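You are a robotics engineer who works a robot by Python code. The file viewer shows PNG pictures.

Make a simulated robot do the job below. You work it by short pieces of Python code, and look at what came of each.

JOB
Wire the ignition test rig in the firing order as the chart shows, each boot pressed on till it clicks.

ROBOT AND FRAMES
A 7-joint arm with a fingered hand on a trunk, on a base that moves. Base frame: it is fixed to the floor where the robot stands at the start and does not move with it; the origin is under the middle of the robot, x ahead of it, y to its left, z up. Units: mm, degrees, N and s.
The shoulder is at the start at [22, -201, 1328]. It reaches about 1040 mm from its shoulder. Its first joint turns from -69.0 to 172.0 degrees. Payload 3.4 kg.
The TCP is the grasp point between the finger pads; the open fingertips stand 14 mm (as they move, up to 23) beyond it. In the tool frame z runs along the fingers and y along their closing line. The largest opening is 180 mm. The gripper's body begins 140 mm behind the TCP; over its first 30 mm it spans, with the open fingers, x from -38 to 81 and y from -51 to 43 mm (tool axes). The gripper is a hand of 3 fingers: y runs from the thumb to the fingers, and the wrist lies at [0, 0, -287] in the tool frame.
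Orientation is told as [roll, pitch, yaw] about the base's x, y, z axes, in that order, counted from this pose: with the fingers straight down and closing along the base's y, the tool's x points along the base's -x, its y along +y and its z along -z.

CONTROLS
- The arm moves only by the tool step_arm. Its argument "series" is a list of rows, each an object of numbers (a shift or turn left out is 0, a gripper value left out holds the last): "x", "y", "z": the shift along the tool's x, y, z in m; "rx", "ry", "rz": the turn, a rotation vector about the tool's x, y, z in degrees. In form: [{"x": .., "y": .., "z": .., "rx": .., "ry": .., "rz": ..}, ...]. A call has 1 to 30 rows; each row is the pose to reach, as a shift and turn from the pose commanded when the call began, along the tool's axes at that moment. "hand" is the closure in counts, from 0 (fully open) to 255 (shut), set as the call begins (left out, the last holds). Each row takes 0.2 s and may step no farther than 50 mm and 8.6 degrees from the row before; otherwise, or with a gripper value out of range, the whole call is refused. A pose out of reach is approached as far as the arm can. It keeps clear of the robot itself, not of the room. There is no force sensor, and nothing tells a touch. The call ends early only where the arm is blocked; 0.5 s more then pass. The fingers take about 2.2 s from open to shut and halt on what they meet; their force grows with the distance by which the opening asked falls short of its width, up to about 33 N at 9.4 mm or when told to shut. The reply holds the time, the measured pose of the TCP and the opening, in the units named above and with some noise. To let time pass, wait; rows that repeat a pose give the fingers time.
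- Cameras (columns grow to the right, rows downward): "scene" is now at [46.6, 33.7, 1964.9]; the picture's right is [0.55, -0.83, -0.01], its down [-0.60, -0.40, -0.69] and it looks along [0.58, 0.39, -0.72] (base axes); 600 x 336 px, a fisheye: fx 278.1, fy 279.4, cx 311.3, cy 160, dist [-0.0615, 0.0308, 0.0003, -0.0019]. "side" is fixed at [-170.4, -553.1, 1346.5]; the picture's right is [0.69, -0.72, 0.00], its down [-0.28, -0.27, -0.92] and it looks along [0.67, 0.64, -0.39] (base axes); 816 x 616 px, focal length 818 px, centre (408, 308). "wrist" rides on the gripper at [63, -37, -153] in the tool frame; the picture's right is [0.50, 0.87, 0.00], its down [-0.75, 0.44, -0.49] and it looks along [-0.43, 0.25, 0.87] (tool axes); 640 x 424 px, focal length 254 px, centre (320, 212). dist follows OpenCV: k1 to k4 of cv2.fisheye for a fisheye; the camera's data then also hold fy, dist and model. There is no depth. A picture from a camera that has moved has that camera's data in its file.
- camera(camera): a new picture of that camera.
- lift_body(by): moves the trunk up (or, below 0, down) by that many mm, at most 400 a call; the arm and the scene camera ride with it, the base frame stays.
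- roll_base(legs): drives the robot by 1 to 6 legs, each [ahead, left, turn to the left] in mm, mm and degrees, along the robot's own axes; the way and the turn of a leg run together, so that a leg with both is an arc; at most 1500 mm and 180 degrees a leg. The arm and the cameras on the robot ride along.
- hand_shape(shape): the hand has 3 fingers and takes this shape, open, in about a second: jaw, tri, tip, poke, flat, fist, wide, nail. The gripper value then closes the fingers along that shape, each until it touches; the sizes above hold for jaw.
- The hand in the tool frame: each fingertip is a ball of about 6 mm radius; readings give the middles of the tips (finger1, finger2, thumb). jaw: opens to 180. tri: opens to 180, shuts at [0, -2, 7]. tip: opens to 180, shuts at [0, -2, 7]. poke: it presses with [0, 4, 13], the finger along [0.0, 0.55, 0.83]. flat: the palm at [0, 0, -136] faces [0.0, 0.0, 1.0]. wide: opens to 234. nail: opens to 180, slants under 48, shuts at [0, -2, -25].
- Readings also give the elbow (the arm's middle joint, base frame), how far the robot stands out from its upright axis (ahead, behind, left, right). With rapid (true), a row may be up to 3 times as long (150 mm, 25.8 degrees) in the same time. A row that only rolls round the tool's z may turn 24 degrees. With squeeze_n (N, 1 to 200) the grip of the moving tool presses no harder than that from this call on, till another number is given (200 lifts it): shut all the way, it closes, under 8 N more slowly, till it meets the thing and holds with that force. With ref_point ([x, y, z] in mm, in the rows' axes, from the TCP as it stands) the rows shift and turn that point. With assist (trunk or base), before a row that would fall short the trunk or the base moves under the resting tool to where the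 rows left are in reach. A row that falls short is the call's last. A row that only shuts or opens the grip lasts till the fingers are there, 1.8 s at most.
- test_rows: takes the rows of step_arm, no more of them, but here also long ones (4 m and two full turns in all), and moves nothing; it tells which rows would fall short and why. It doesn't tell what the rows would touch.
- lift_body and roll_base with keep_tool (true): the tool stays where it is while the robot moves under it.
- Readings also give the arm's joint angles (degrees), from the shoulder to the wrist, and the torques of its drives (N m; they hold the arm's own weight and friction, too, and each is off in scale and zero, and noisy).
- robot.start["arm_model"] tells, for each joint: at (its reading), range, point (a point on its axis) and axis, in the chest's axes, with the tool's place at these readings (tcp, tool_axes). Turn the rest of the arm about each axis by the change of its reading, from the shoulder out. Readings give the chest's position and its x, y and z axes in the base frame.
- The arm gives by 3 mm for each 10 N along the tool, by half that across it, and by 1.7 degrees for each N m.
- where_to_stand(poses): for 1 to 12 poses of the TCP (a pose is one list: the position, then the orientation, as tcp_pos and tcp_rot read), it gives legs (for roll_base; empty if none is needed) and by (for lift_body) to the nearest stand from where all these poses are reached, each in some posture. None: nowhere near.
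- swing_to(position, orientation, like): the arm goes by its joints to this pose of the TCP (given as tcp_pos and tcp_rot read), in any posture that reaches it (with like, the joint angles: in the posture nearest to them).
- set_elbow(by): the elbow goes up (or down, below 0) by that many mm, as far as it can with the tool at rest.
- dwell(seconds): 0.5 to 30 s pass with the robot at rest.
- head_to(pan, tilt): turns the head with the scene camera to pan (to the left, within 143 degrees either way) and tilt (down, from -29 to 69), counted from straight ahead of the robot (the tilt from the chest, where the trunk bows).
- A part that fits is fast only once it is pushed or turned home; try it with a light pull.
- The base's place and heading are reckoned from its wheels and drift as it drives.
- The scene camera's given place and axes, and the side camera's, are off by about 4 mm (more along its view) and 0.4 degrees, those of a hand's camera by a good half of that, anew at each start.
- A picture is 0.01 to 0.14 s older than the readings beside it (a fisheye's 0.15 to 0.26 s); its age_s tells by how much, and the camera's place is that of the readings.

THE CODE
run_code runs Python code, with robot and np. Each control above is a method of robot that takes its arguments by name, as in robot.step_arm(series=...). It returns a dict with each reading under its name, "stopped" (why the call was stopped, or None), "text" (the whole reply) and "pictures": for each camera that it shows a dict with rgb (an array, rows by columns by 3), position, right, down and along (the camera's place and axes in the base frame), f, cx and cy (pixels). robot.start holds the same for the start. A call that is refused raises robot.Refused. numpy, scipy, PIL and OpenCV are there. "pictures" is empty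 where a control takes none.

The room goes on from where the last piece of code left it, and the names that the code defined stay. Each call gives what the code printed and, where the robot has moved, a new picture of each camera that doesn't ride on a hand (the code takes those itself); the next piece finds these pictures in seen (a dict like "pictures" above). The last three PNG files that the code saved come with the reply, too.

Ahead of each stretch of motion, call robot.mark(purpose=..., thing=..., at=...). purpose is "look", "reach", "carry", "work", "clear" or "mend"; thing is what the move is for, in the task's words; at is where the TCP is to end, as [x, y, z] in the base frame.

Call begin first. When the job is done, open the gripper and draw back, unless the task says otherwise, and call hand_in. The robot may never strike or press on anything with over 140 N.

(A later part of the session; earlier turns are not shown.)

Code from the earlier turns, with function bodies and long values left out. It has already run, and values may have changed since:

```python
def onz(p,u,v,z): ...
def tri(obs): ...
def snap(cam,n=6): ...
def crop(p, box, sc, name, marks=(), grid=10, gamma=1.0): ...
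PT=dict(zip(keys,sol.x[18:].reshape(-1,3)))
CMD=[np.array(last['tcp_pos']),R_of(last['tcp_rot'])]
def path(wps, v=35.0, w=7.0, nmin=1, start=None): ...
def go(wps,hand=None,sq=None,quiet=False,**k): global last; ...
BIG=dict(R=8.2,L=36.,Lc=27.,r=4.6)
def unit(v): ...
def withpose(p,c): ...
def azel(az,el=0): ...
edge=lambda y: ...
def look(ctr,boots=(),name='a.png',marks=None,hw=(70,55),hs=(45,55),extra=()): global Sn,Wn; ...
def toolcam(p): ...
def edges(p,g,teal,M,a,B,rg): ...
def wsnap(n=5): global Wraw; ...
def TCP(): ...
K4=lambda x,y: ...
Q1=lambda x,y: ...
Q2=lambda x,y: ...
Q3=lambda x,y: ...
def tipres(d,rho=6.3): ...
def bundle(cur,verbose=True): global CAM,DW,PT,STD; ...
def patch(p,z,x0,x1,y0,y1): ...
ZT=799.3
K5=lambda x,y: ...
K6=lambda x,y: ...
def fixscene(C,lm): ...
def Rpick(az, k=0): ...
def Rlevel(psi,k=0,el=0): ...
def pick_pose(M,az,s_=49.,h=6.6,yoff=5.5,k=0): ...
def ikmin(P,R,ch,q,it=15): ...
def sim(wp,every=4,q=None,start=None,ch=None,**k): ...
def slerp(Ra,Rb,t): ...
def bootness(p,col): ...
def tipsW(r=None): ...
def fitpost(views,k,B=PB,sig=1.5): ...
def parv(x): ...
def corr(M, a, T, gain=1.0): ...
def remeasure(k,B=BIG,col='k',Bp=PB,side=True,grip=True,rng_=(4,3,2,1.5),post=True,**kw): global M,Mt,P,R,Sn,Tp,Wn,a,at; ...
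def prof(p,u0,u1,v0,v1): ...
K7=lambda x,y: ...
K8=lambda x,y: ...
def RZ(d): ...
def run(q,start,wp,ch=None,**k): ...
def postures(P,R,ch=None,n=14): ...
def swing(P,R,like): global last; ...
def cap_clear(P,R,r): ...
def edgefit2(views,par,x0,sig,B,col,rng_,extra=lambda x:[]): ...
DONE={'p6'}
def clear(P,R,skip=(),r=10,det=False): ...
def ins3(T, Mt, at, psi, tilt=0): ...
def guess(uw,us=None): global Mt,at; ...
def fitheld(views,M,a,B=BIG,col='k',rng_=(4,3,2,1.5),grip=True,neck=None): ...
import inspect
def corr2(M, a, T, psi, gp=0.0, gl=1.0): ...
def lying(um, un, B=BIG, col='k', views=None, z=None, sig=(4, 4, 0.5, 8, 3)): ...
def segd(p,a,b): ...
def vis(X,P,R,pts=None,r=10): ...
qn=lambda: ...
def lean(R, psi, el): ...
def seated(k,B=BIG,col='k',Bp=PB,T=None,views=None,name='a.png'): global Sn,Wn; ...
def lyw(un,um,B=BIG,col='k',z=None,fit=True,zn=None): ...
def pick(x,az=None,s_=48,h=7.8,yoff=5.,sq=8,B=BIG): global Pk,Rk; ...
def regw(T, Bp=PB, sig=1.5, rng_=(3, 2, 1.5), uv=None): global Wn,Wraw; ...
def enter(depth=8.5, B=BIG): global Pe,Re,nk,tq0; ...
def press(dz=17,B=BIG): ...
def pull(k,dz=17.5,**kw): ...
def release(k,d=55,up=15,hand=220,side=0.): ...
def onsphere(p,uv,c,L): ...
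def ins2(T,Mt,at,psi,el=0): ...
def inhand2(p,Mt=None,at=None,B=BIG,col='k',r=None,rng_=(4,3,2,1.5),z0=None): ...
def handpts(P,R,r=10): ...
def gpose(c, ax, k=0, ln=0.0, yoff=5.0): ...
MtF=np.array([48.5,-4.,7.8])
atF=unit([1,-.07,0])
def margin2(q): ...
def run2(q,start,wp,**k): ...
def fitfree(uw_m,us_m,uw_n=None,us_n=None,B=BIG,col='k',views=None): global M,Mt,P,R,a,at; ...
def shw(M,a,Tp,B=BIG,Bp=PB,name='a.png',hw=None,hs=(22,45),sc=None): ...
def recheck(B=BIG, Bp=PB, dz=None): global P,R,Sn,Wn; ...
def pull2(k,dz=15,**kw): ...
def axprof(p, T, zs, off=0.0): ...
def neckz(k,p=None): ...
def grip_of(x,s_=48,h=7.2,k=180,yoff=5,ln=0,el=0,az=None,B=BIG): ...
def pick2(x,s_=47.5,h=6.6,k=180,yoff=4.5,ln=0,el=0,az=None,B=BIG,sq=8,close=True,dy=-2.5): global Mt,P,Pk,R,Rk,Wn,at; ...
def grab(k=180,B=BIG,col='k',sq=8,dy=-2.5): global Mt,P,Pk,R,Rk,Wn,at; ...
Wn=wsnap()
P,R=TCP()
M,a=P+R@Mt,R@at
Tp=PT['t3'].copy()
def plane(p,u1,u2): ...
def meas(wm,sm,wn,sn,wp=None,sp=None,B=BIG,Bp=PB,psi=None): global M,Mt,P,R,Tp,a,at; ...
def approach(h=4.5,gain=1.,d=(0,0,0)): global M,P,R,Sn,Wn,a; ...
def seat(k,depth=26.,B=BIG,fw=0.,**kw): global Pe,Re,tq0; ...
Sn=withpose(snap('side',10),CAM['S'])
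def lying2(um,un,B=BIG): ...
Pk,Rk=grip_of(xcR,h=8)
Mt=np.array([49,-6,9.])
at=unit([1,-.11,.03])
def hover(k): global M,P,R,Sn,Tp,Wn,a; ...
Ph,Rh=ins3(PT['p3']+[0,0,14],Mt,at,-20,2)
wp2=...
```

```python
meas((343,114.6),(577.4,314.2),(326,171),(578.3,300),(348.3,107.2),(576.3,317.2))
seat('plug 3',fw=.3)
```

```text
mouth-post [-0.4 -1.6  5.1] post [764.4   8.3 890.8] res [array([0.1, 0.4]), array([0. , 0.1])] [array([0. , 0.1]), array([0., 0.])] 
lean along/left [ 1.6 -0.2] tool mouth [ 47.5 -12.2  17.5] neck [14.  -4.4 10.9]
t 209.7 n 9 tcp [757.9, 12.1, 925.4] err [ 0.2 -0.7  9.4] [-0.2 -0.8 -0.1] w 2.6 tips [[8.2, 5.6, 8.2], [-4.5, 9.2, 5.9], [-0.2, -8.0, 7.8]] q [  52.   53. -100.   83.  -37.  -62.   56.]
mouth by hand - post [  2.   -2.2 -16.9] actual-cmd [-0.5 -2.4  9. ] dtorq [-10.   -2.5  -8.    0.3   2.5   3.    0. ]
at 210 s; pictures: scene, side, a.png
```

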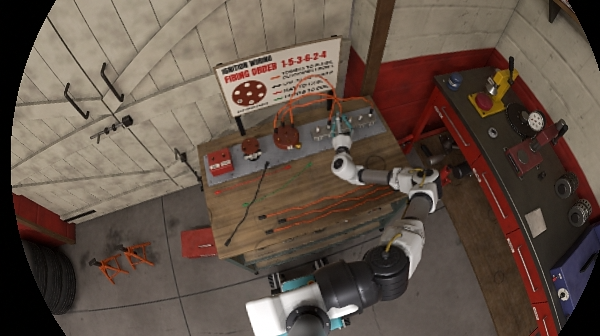

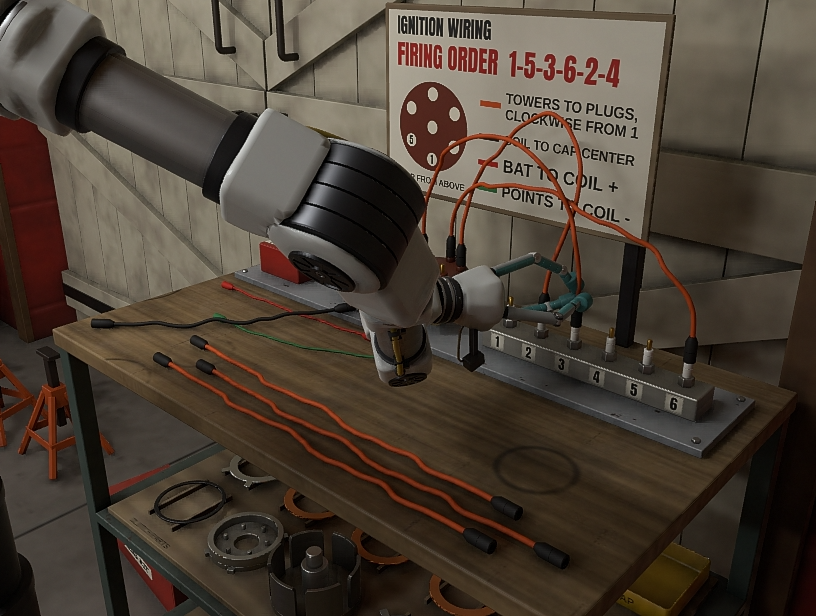

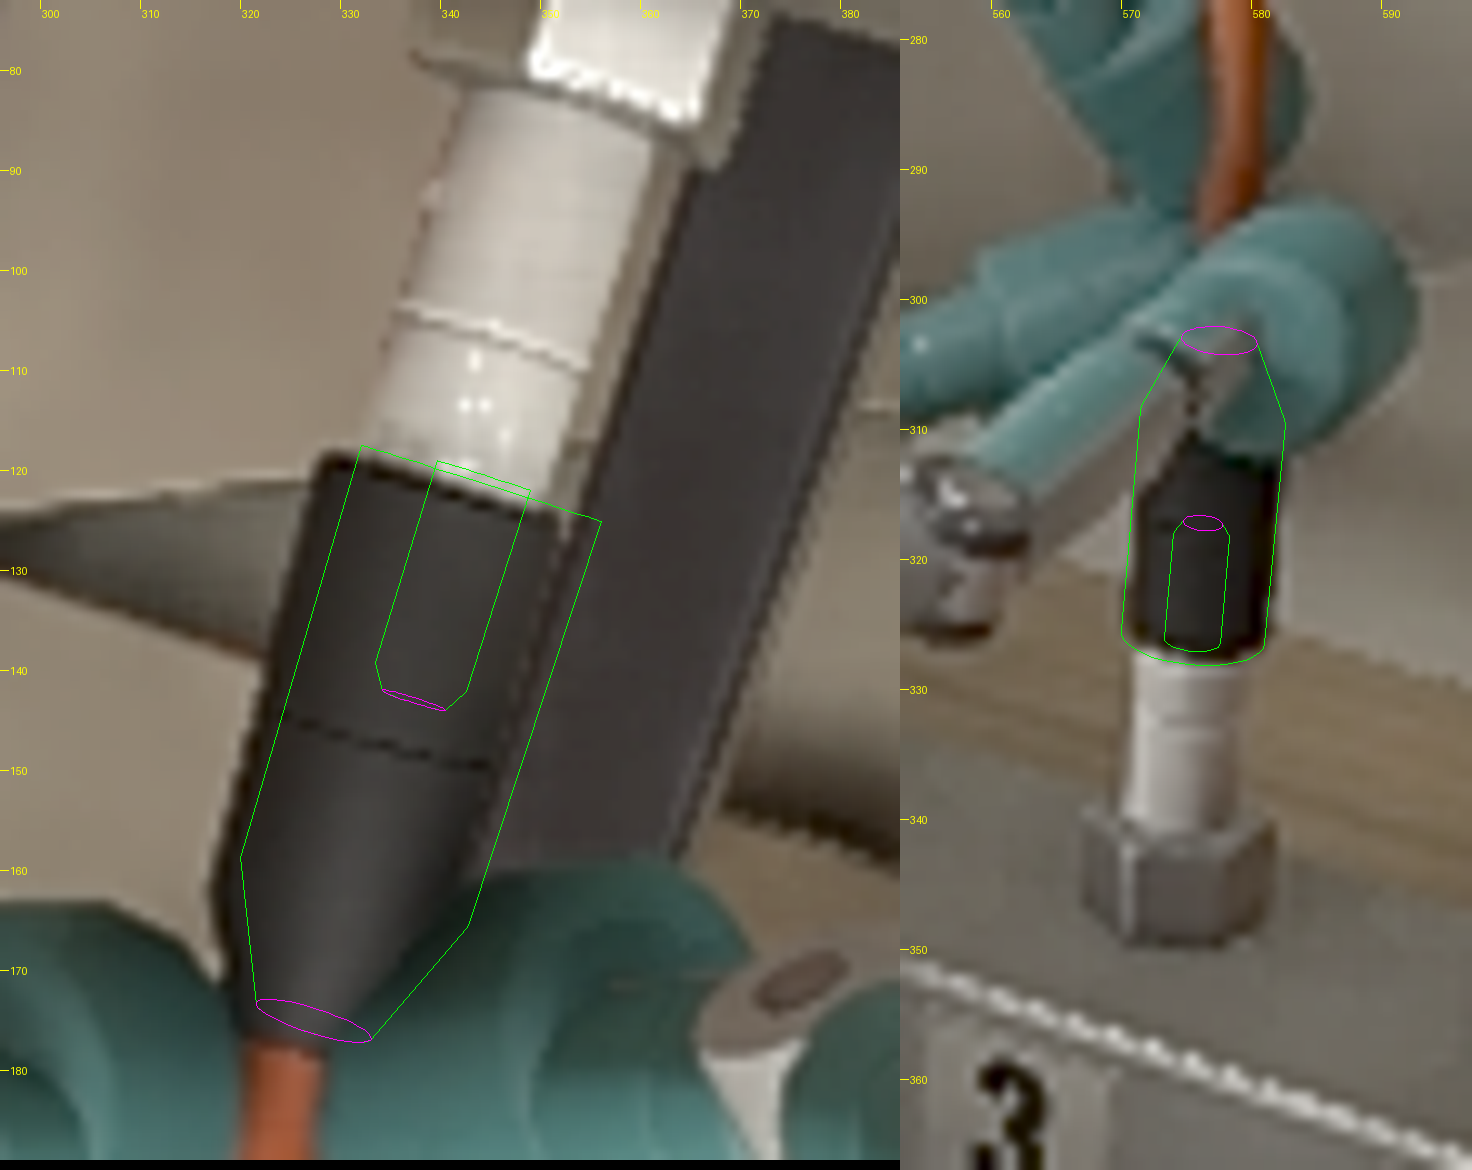

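```python
pull2('plug 3',17)
```

```text
t 210.9 n 4 tcp [756.5, 13.5, 929.7] err [-1.2  0.7 -3.3] [0.1 0.2 0. ] w 2.4 tips [[6.8, 5.9, 7.4], [-3.0, 8.8, 6.6], [-0.2, -8.0, 7.8]] q [ 53.  54. -99.  86. -35. -62.  53.]
mouth by hand - post [ -0.3  -0.7 -11.2] actual-cmd [-1.8 -1.1 -2.1] dtorq [ 2.2  0.3  1.4  0.8 -0.8 -0.8 -0. ]
at 211 s; pictures: scene, side, a.png
```

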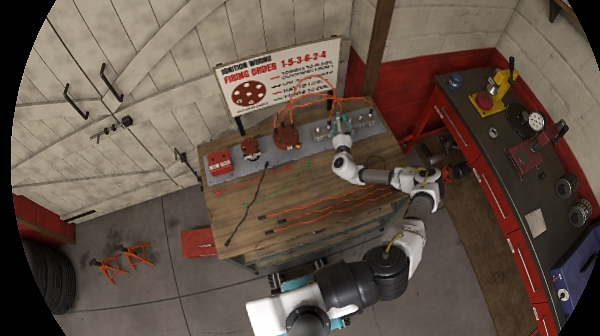

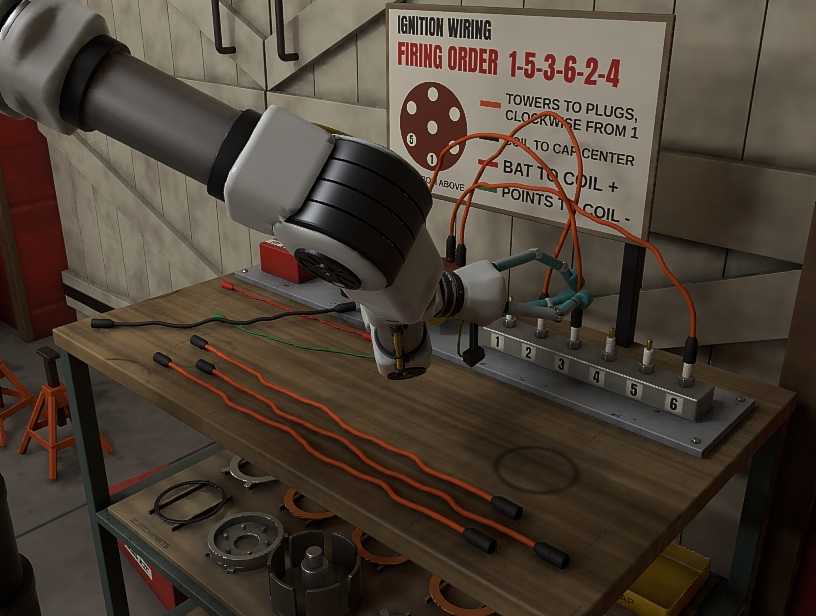

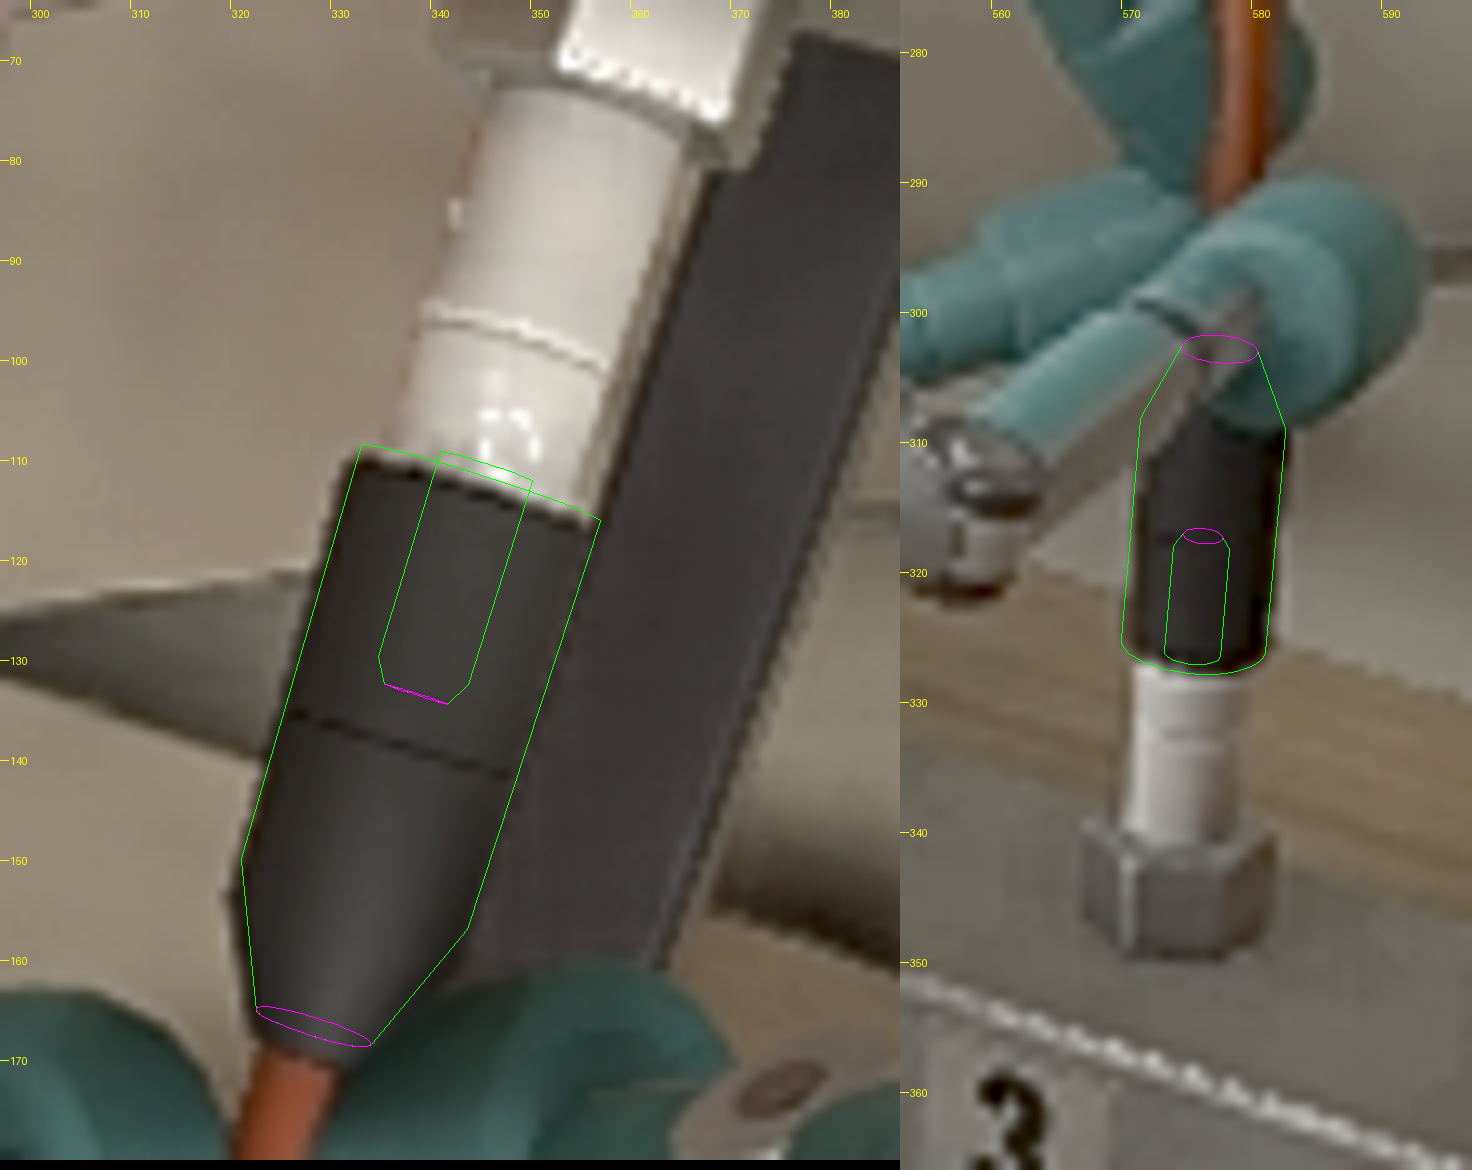

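```python
release('p3')
Sn=withpose(snap('side',10),CAM['S']);print({k:neckz(k) for k in DONE})
Cn=snap('scene',6);crop(Cn,[200,130,300,260],9,'c.png',gamma=.7,grid=10)
crop(Sn,[290,285,370,325],16,'b.png',gamma=.7,grid=5)
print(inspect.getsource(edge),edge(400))
```

```text
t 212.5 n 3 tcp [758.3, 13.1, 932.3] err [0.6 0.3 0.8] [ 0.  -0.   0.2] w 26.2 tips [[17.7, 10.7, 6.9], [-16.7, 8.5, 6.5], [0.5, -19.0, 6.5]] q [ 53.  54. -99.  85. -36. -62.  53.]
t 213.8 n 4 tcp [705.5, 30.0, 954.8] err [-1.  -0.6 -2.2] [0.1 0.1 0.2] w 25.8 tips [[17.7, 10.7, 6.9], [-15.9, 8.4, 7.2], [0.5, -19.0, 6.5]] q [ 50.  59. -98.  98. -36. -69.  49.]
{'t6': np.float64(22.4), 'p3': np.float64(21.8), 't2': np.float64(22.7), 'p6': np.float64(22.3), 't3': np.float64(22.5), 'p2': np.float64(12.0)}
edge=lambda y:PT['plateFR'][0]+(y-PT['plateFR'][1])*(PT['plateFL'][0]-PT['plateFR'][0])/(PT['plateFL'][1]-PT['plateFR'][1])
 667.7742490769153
at 214 s; pictures: scene, side, c.png, b.png
```

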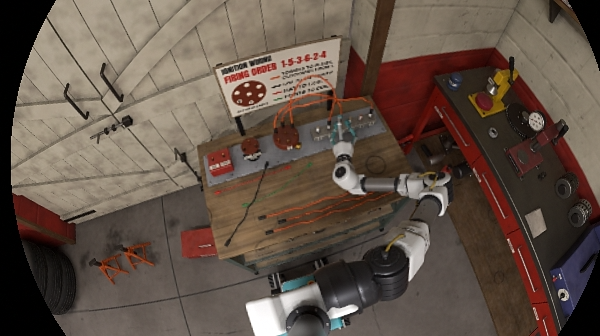

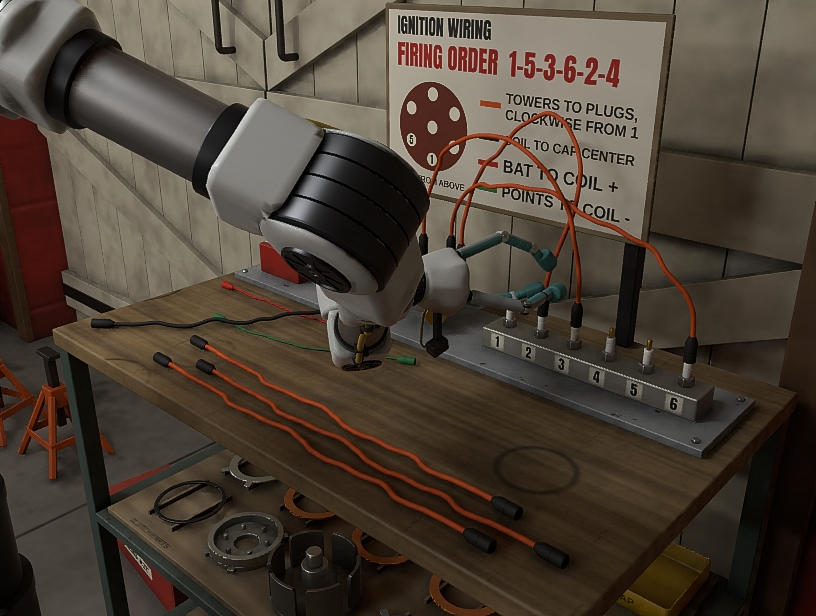

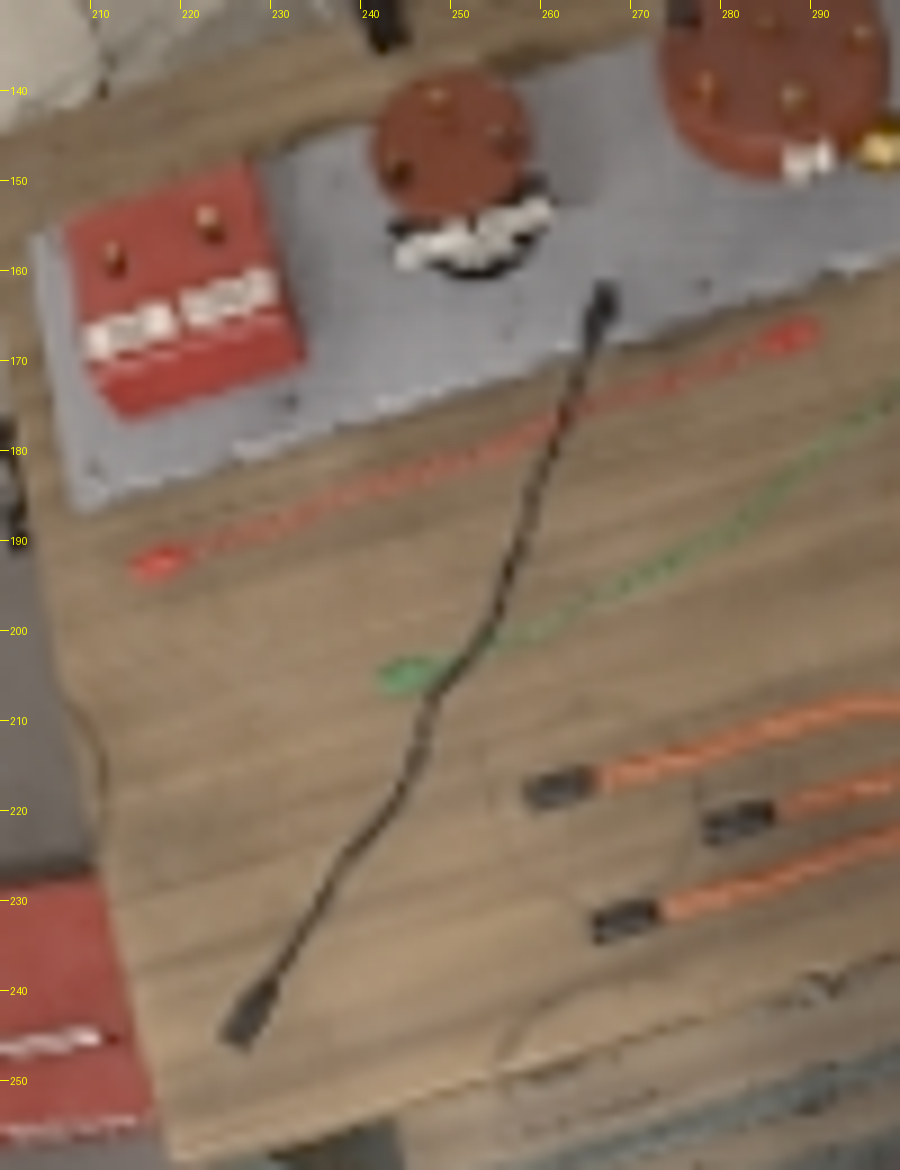

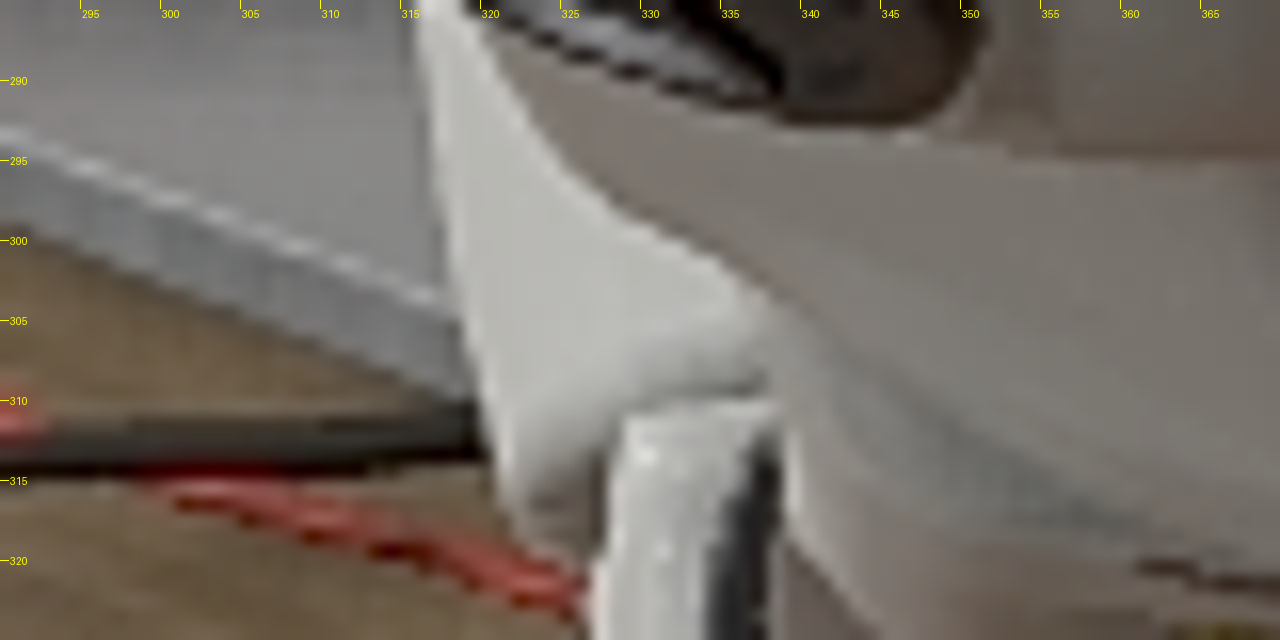

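```python
m=onz(Sn,354.6,305.9,820.5);print(m,onsphere(Sn,(335,309.2),m,35),onz(Sn,335,309.2,818))
for uv in [(267.2,161.7),(265.9,167.3),(263,176)]: print(onz(Cn,*uv,819))
for uv,z in [((320,311.8),814),((305,312.7),809),((295,312.8),807)]: print(onz(Sn,*uv,z))
nK=onz(Sn,335,309.2,818.2);azK=np.degrees(np.arctan2(*(m-nK)[1::-1]));print(azK)
axK=azel(azK,4);cK=nK-axK*12.5
for k in (180,0):
  for ln in (-15,0,15):
    Pk,Rk=gpose(cK,axK,k,ln,4.5);print(k,ln,Pk,clear(Pk,Rk,r=19),[(Pk+Rk@np.array(t)).round(1) for t in [(16.5,9.5,7),(-16.5,9.5,7),(0,-19,7)]])
```

```text
[690.4 389.9 820.5] (array([657.9, 402.9, 820.6]), array([670.9, 417.8, 812.3])) [661.9 407.5 818. ]
[692.8 399.9 819. ]
[666.7 412.4 819. ]
[628.3 435.3 819. ]
[643.3 424.4 814. ]
[630.9 448.8 809. ]
[621.9 464.3 807. ]
-30.885658074671706
180 -15 [649.2 411.7 825.3] [('plate', 2.9), ('table', 8.1), ('coil', 19.7)] [array([657.9, 393.6, 822.2]), array([629.6, 410.5, 819.9]), array([658.3, 425.5, 813.7])]
180 0 [648.2 409.9 824.4] [('plate', 5.0), ('table', 10.7), ('coil', 23.4)] [array([657.9, 393.1, 818.6]), array([629.6, 410. , 816.3]), array([658.4, 426. , 817.4])]
180 15 [647.4 408.4 823. ] [('plate', 4.0), ('table', 7.1), ('coil', 33.2)] [array([658.3, 393.3, 815. ]), array([630.1, 410.2, 812.7]), array([657.9, 425.7, 821.2])]
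0 -15 [651.7 416.  825.3] [('plate', 4.3), ('table', 8.1), ('coil', 15.3)] [array([643.5, 433.7, 819.9]), array([671.8, 416.8, 822.2]), array([643.9, 401.4, 813.7])]
0 0 [652.8 417.7 824.4] [('coil', -5.8), ('plate', 0.7), ('table', 10.7)] [array([644. , 434. , 816.3]), array([672.2, 417.1, 818.6]), array([643.5, 401.1, 817.4])]
0 15 [653.8 419.1 823. ] [('coil', -9.5), ('plate', -2.9), ('table', 7.1)] [array([644. , 433.5, 812.7]), array([672.2, 416.6, 815. ]), array([643.5, 401.7, 821.2])]
at 214 s; pictures: none, as the robot has not moved
```

```python
def Rgen(psi,el,az,k=180):
    # hand with its z at heading psi, el down, whose roll is that of a top grip on a boot pointing to az
    return lean(Rpick(az,k),psi,el)
Pk,Rk=gpose(cK,axK,180,0,4.5);Pv=Pk+[0,0,30]
for ps,el in ((-30,50),(-15,52),(0,55)):
    wp1=[(np.array([620,150,960.]),Rgen(ps,el,-150)),(np.array([612,320,930.]),Rgen(ps,80,-80)),(Pv+[-8,-12,35],Rk),(Pv,Rk)]
    q1,o,pts=run2(qn(),CMD,wp1+[(Pk,Rk)]);print(ps,el,q1.round(),o,pts[3].round(),min((clear(p,r,r=19)[0][::-1] for p,r in path(wp1))))
    for psi in (-5,-12):
        Ph,Rh=ins3(PT['tc']+[0,0,14],MtF,atF,psi,8)
        wp2=[(Pk+[-8,-3,45],Rk),(np.array([640,370,935.]),Rgen(-10,70,-95)),(np.array([690,305,995.]),Rgen(-5,28,-165)),(Ph,Rh)]
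        q2,o,pts=run2(q1,(Pk,Rk),wp2);print('     ',psi,q2.round(),o,vis(PT['tc']+[0,0,8],Ph,Rh,pts),pts[3].round(),min((clear(p,r)[0][::-1] for p,r in path(wp2,start=(Pk,Rk))[3:])))
```

```text
-30 50 [  79.   15. -107.   81.   77.  -69. -168.] {'mg': 4, 'mx': 9, 'err': 0.0, 'q6': 67, 'ez': 1187, 'tot': 561} [ 426.  144. 1242.] (25.2, 'coil')
      -5 [ 52.  38. -95.  95. -35. -69.  27.] {'mg': 5, 'mx': 9, 'err': 0.0, 'q6': 69, 'ez': 1126, 'tot': 488} (np.float64(23.4), 31) [ 308.   -2. 1126.] (29.9, 't5')
      -12 [ 51.  34. -94.  93. -32. -78.  25.] {'mg': 5, 'mx': 8, 'err': 0.0, 'q6': 70, 'ez': 1113, 'tot': 478} (np.float64(28.3), 44) [ 318.   26. 1113.] (28.0, 't5')
-15 52 [  82.   14. -112.   81.   80.  -66. -167.] {'mg': 5, 'mx': 9, 'err': 0.0, 'q6': 63, 'ez': 1188, 'tot': 565} [ 430.  148. 1258.] (25.2, 'coil')
      -5 [  57.   38. -101.   95.  -33.  -71.   30.] {'mg': 6, 'mx': 8, 'err': 0.0, 'q6': 67, 'ez': 1144, 'tot': 487} (np.float64(23.4), 29) [ 321.   -2. 1144.] (29.9, 't5')
      -12 [  56.   34. -100.   93.  -29.  -79.   28.] {'mg': 6, 'mx': 8, 'err': 0.0, 'q6': 67, 'ez': 1131, 'tot': 477} (np.float64(28.3), 39) [ 331.   24. 1131.] (28.0, 't5')
0 55 [  84.   13. -116.   81.   83.  -63. -166.] {'mg': 6, 'mx': 10, 'err': 0.0, 'q6': 54, 'ez': 1189, 'tot': 588} [ 433.  154. 1272.] (25.2, 'coil')
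      -5 [  61.   38. -107.   95.  -31.  -73.   33.] {'mg': 6, 'mx': 8, 'err': 0.0, 'q6': 64, 'ez': 1161, 'tot': 489} (np.float64(23.4), 33) [ 333.   -1. 1161.] (29.9, 't5')
      -12 [  60.   33. -105.   94.  -27.  -81.   31.] {'mg': 6, 'mx': 8, 'err': 0.0, 'q6': 64, 'ez': 1148, 'tot': 483} (np.float64(28.3), 41) [ 343.   25. 1148.] (28.0, 't5')
at 214 s; pictures: none, as the robot has not moved
```

```python
robot.mark(purpose='reach',thing='black coil lead',at=Pk.round().tolist())
wp1=[(np.array([620,150,960.]),Rgen(-15,52,-150)),(np.array([612,320,930.]),Rgen(-15,80,-80)),(Pv+[-8,-12,35],Rk),(Pv,Rk)]
go(wp1,hand=218,v=42,w=8.4)
look(cK+axK*15,boots=[(nK+axK*35,axK,BIG)],hw=(70,65))
```

```text
t 219.6 n 26 tcp [648.1, 409.1, 855.6] err [-0.1 -0.8  1.2] [-0.2  0.  -0.3] w 25.7 tips [[17.7, 10.7, 6.9], [-17.1, 9.0, 6.8], [0.5, -19.0, 6.5]] q [  85.   15. -111.   84.   82.  -68. -166.]
at 220 s; pictures: scene, side, a.png
```

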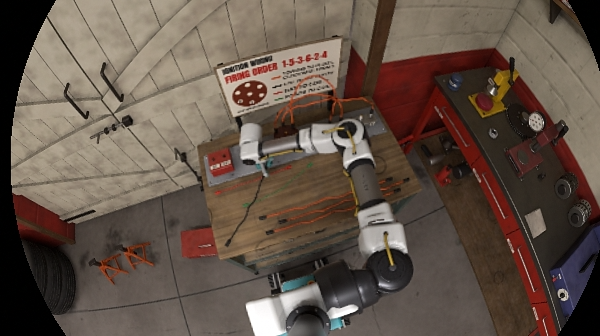

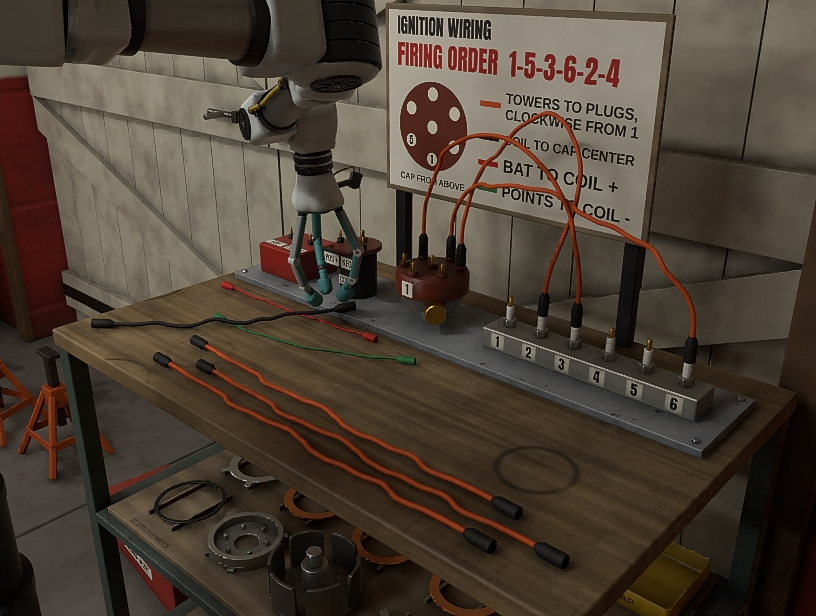

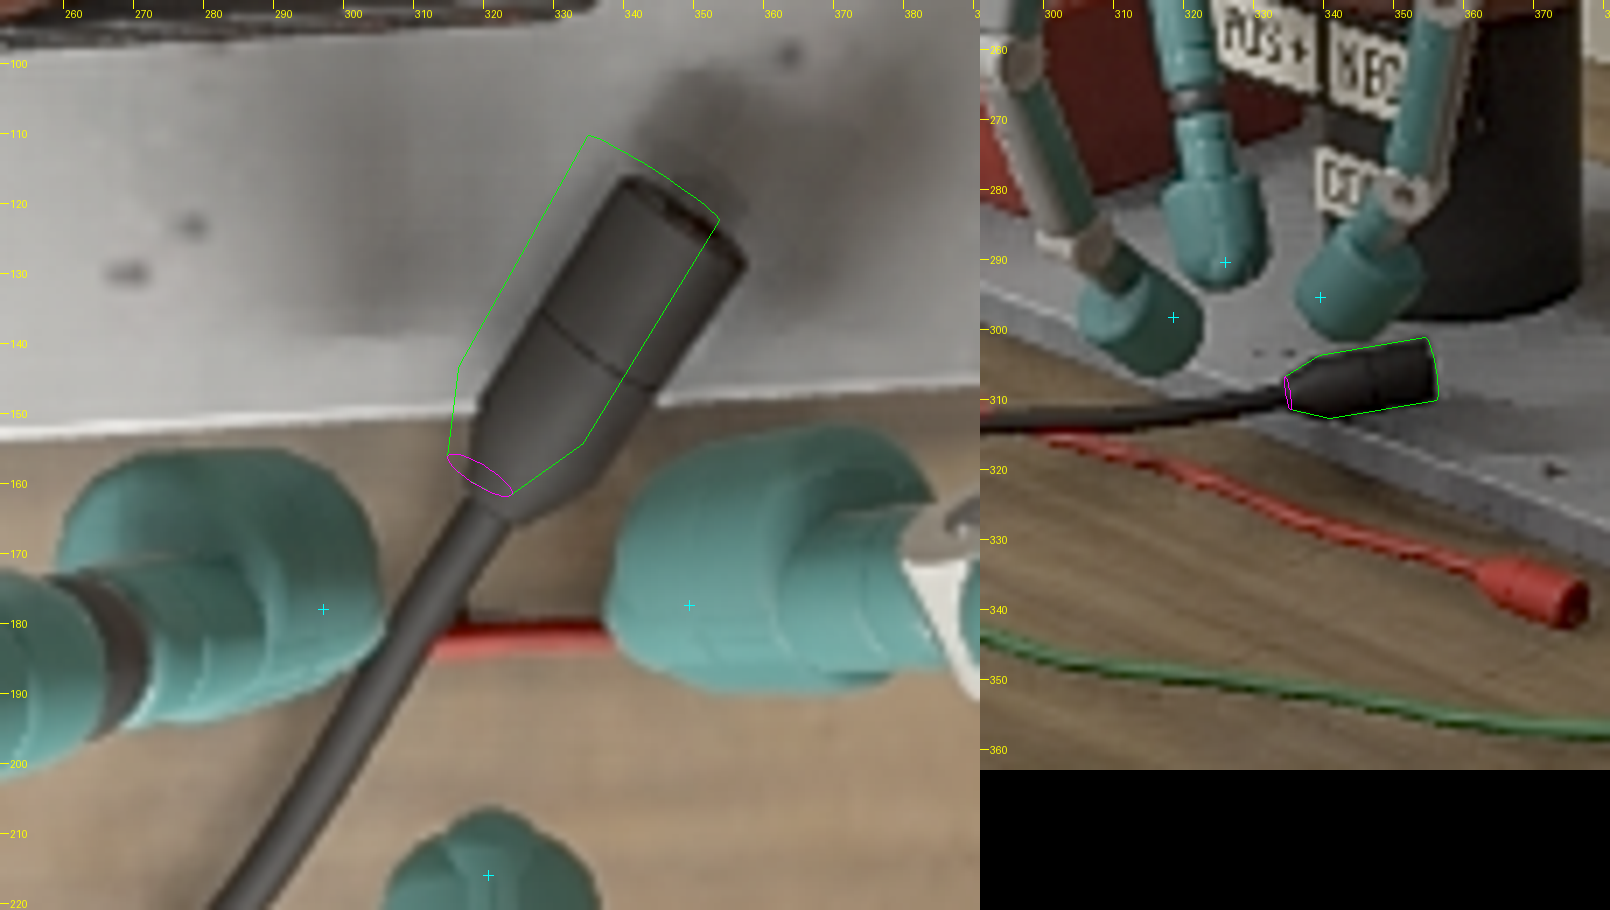

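```python
n,e=tri([(Wn,319.7,163.8),(Sn,334.4,309.2)]);m,e2=tri([(Wn,348.7,122.3),(Sn,355.2,305.7)]);print(n,e,m,e2,np.linalg.norm(m-n))
d=unit(np.cross(plane(Wn,(319.7,163.8),(303,190)),plane(Sn,(334.4,309.2),(320,311.9))));d*=np.sign(d[0]);print(d,np.degrees([np.arctan2(d[1],d[0]),np.arcsin(d[2])]),unit(m-n))
print(onz(Wn,325,182.5,ZT+2))
axK=unit(d+unit(m-n));cK=n-d*12
Pk,Rk=gpose(cK-[0,0,.8],axK,180,0,4.5);print(Pk,clear(Pk,Rk,r=19),[(Pk+Rk@np.array(t)).round(1) for t in [(16.5,9.5,7),(-16.5,9.5,7),(0,-19,7)]],TCP()[0]-CMD[0])
print(run2(qn(),CMD,[(Pk,Rk)])[:2])
```

```text
[658.8 406.6 819.4] [array([ 0.7, -0.8]), array([-0.5, -0.1])] [688.1 386.2 822.6] [array([ 0.2, -0.3]), array([-0.1,  0. ])] 35.869228451517756
[ 0.8 -0.5  0.1] [-32.4   5.7] [ 0.8 -0.6  0.1]
[636.5 402.4 801.3]
[645.6 409.6 824.4] [('plate', 6.4), ('table', 10.3), ('coil', 24.8)] [array([654.6, 392.3, 819. ]), array([627.2, 410.4, 815.9]), array([656.7, 425.1, 817.5])] [-1.4 -2.7  0.8]
(array([  82.1,   14.2, -112.9,   82.9,   78.6,  -65.8, -162. ]), {'mg': 10, 'mx': 4, 'err': 0.0, 'q6': 66, 'ez': 1262, 'tot': 16})
at 220 s; pictures: none, as the robot has not moved
```

```python
E=TCP()[0]-CMD[0];Pk=Pk-E
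go([(Pk-Rk[:,2]*13,Rk),(Pk,Rk)],v=12,nmin=3)
grab()
```

```text
t 221.0 n 4 tcp [645.0, 413.3, 823.8] err [-2.   1.   0.1] [-0.1  0.2 -0. ] w 25.7 tips [[17.7, 10.7, 6.9], [-17.1, 9.0, 6.8], [0.5, -19.0, 6.5]] q [  82.   13. -112.   82.   78.  -67. -161.]
t 224.2 n 9 tcp [647.4, 413.0, 823.1] err [-1.  -1.4 -0.6] [-0.1  0.  -0. ] w 4.4 tips [[7.9, 6.3, 8.2], [-8.2, 8.3, 6.4], [-0.1, -9.3, 8.1]] q [  82.   13. -112.   82.   79.  -67. -162.]
edges [92] res 0.2 in hand: mouth [48.8 -4.2  5.1] axis [99.8 -5.3 -4.1] at grip [ 0.  -1.6  7.2]
[-1.9 -2.1  0.3] [23.77, -2.68, 7.18, -1.57, -0.98, 0.03, -0.18]
at 224 s; pictures: scene, side, a.png
```

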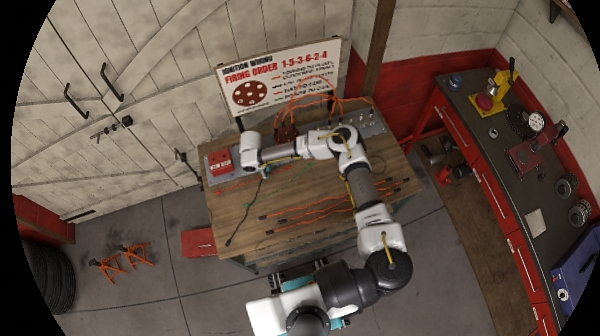

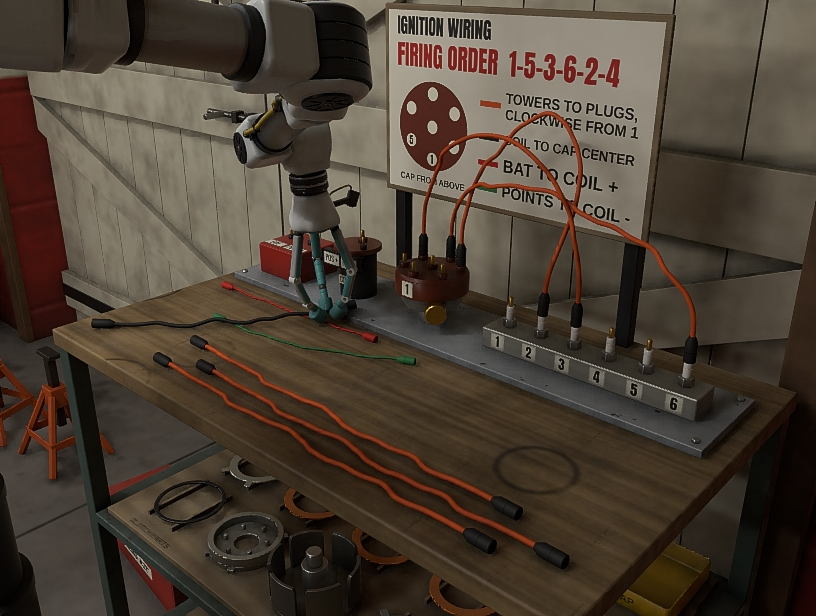

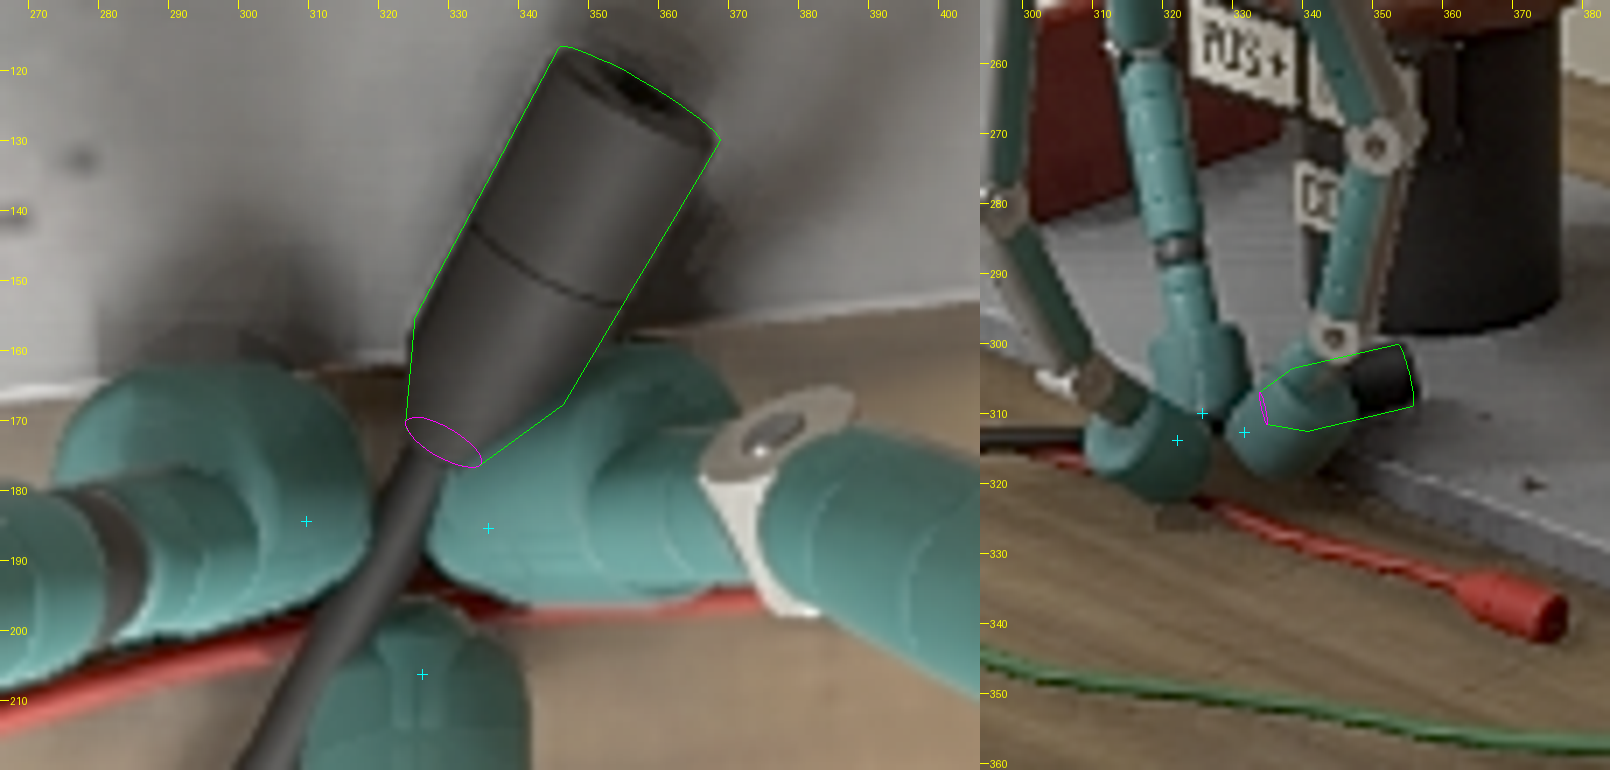

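```python
Mt=np.array([48.8,-4.2,6.]);at=unit([1,-.055,-.02])
Ph,Rh=ins3(PT['tc']+[0,0,14],Mt,at,-7,9)
def exitdir(R_): c=-R_@at;return np.degrees([np.arctan2(c[1],c[0]),np.arcsin(c[2])]).round()
for b,c in (((45,62,-75),(18,33,-135)),((60,62,-70),(30,33,-125)),((70,60,-65),(35,30,-120))):
    wp2=[(Pk+[-10,-5,45],Rk),(np.array([615,350,935.]),Rgen(*b)),(np.array([665,300,995.]),Rgen(*c)),(Ph,Rh)]
    q2,o,pts=run2(qn(),CMD,wp2);print(q2.round(),o,vis(PT['tc']+[0,0,8],Ph,Rh,pts),pts[3].round(),min((clear(p,r)[0][::-1] for p,r in path(wp2)[3:])))
    print([tuple(exitdir(r)) for p,r in path(wp2)[::3]])
print(clear(Ph-[0,0,31],Rh,skip=('tc',),r=17))
```

```text
[ 32.  32. -67.  92. -44. -61.  11.] {'mg': 10, 'mx': 8, 'err': 0.0, 'q6': 47, 'ez': 1047, 'tot': 590} (np.float64(25.9), 108) [ 248.   35. 1047.] (28.5, 't5')
[(np.float64(150.0), np.float64(-7.0)), (np.float64(139.0), np.float64(-4.0)), (np.float64(123.0), np.float64(4.0)), (np.float64(108.0), np.float64(13.0)), (np.float64(93.0), np.float64(23.0)), (np.float64(78.0), np.float64(34.0)), (np.float64(63.0), np.float64(46.0)), (np.float64(49.0), np.float64(61.0)), (np.float64(25.0), np.float64(75.0))]
[ 22.  25. -51.  91. -50. -53.   1.] {'mg': 10, 'mx': 10, 'err': 0.0, 'q6': 35, 'ez': 1004, 'tot': 638} (np.float64(25.9), 152) [ 208.   74. 1004.] (28.5, 't5')
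[(np.float64(150.0), np.float64(-7.0)), (np.float64(140.0), np.float64(-2.0)), (np.float64(125.0), np.float64(8.0)), (np.float64(112.0), np.float64(19.0)), (np.float64(97.0), np.float64(30.0)), (np.float64(82.0), np.float64(40.0)), (np.float64(68.0), np.float64(52.0)), (np.float64(52.0), np.float64(64.0)), (np.float64(25.0), np.float64(77.0))]
[ 14.  14. -35.  91. -55. -43. -11.] {'mg': 10, 'mx': 12, 'err': 0.0, 'q6': 26, 'ez': 969, 'tot': 679} (np.float64(25.9), 154) [168. 137. 969.] (28.5, 't5')
[(np.float64(150.0), np.float64(-7.0)), (np.float64(141.0), np.float64(0.0)), (np.float64(129.0), np.float64(12.0)), (np.float64(116.0), np.float64(23.0)), (np.float64(103.0), np.float64(34.0)), (np.float64(88.0), np.float64(44.0)), (np.float64(73.0), np.float64(54.0)), (np.float64(57.0), np.float64(66.0)), (np.float64(27.0), np.float64(77.0))]
[('t5', 0.7), ('cap', 8.3), ('t2', 18.2)]
at 224 s; pictures: none, as the robot has not moved
```

```python
Ph,Rh=ins3(PT['tc']+[0,0,15],Mt,at,-3,9)
wp2=[(Pk+[-10,-5,45],Rk),(np.array([612,340,940.]),Rgen(30,64,-80)),(np.array([662,292,998.]),Rgen(10,32,-145)),(Ph,Rh)]
q2,o,pts=run2(qn(),CMD,wp2);print(q2.round(),o,vis(PT['tc']+[0,0,8],Ph,Rh,pts),pts[3].round(),clear(Ph-[0,0,32],Rh,skip=('tc',),r=10))
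robot.mark(purpose='carry',thing='black lead boot to the cap centre',at=Ph.round().tolist())
go(wp2,v=24,w=6.3);hover('tc');shw(M,a,Tp)
```

```text
[ 40.  37. -77.  94. -42. -60.  18.] {'mg': 10, 'mx': 8, 'err': 0.0, 'q6': 58, 'ez': 1084, 'tot': 552} (np.float64(23.6), 64) [ 267.    5. 1084.] [('t5', 6.8), ('cap', 11.5), ('t1', 17.5)]
t 230.9 n 30 tcp [756.3, 278.5, 986.0] err [-1.3  1.7  0.3] [ 0.1 -0.1  0.1] w 2.9 tips [[8.5, 5.5, 8.2], [-3.4, 8.6, 6.1], [-0.1, -7.8, 7.6]] q [ 40.  37. -78.  94. -41. -61.  17.]
at 231 s; pictures: scene, side, a.png
```

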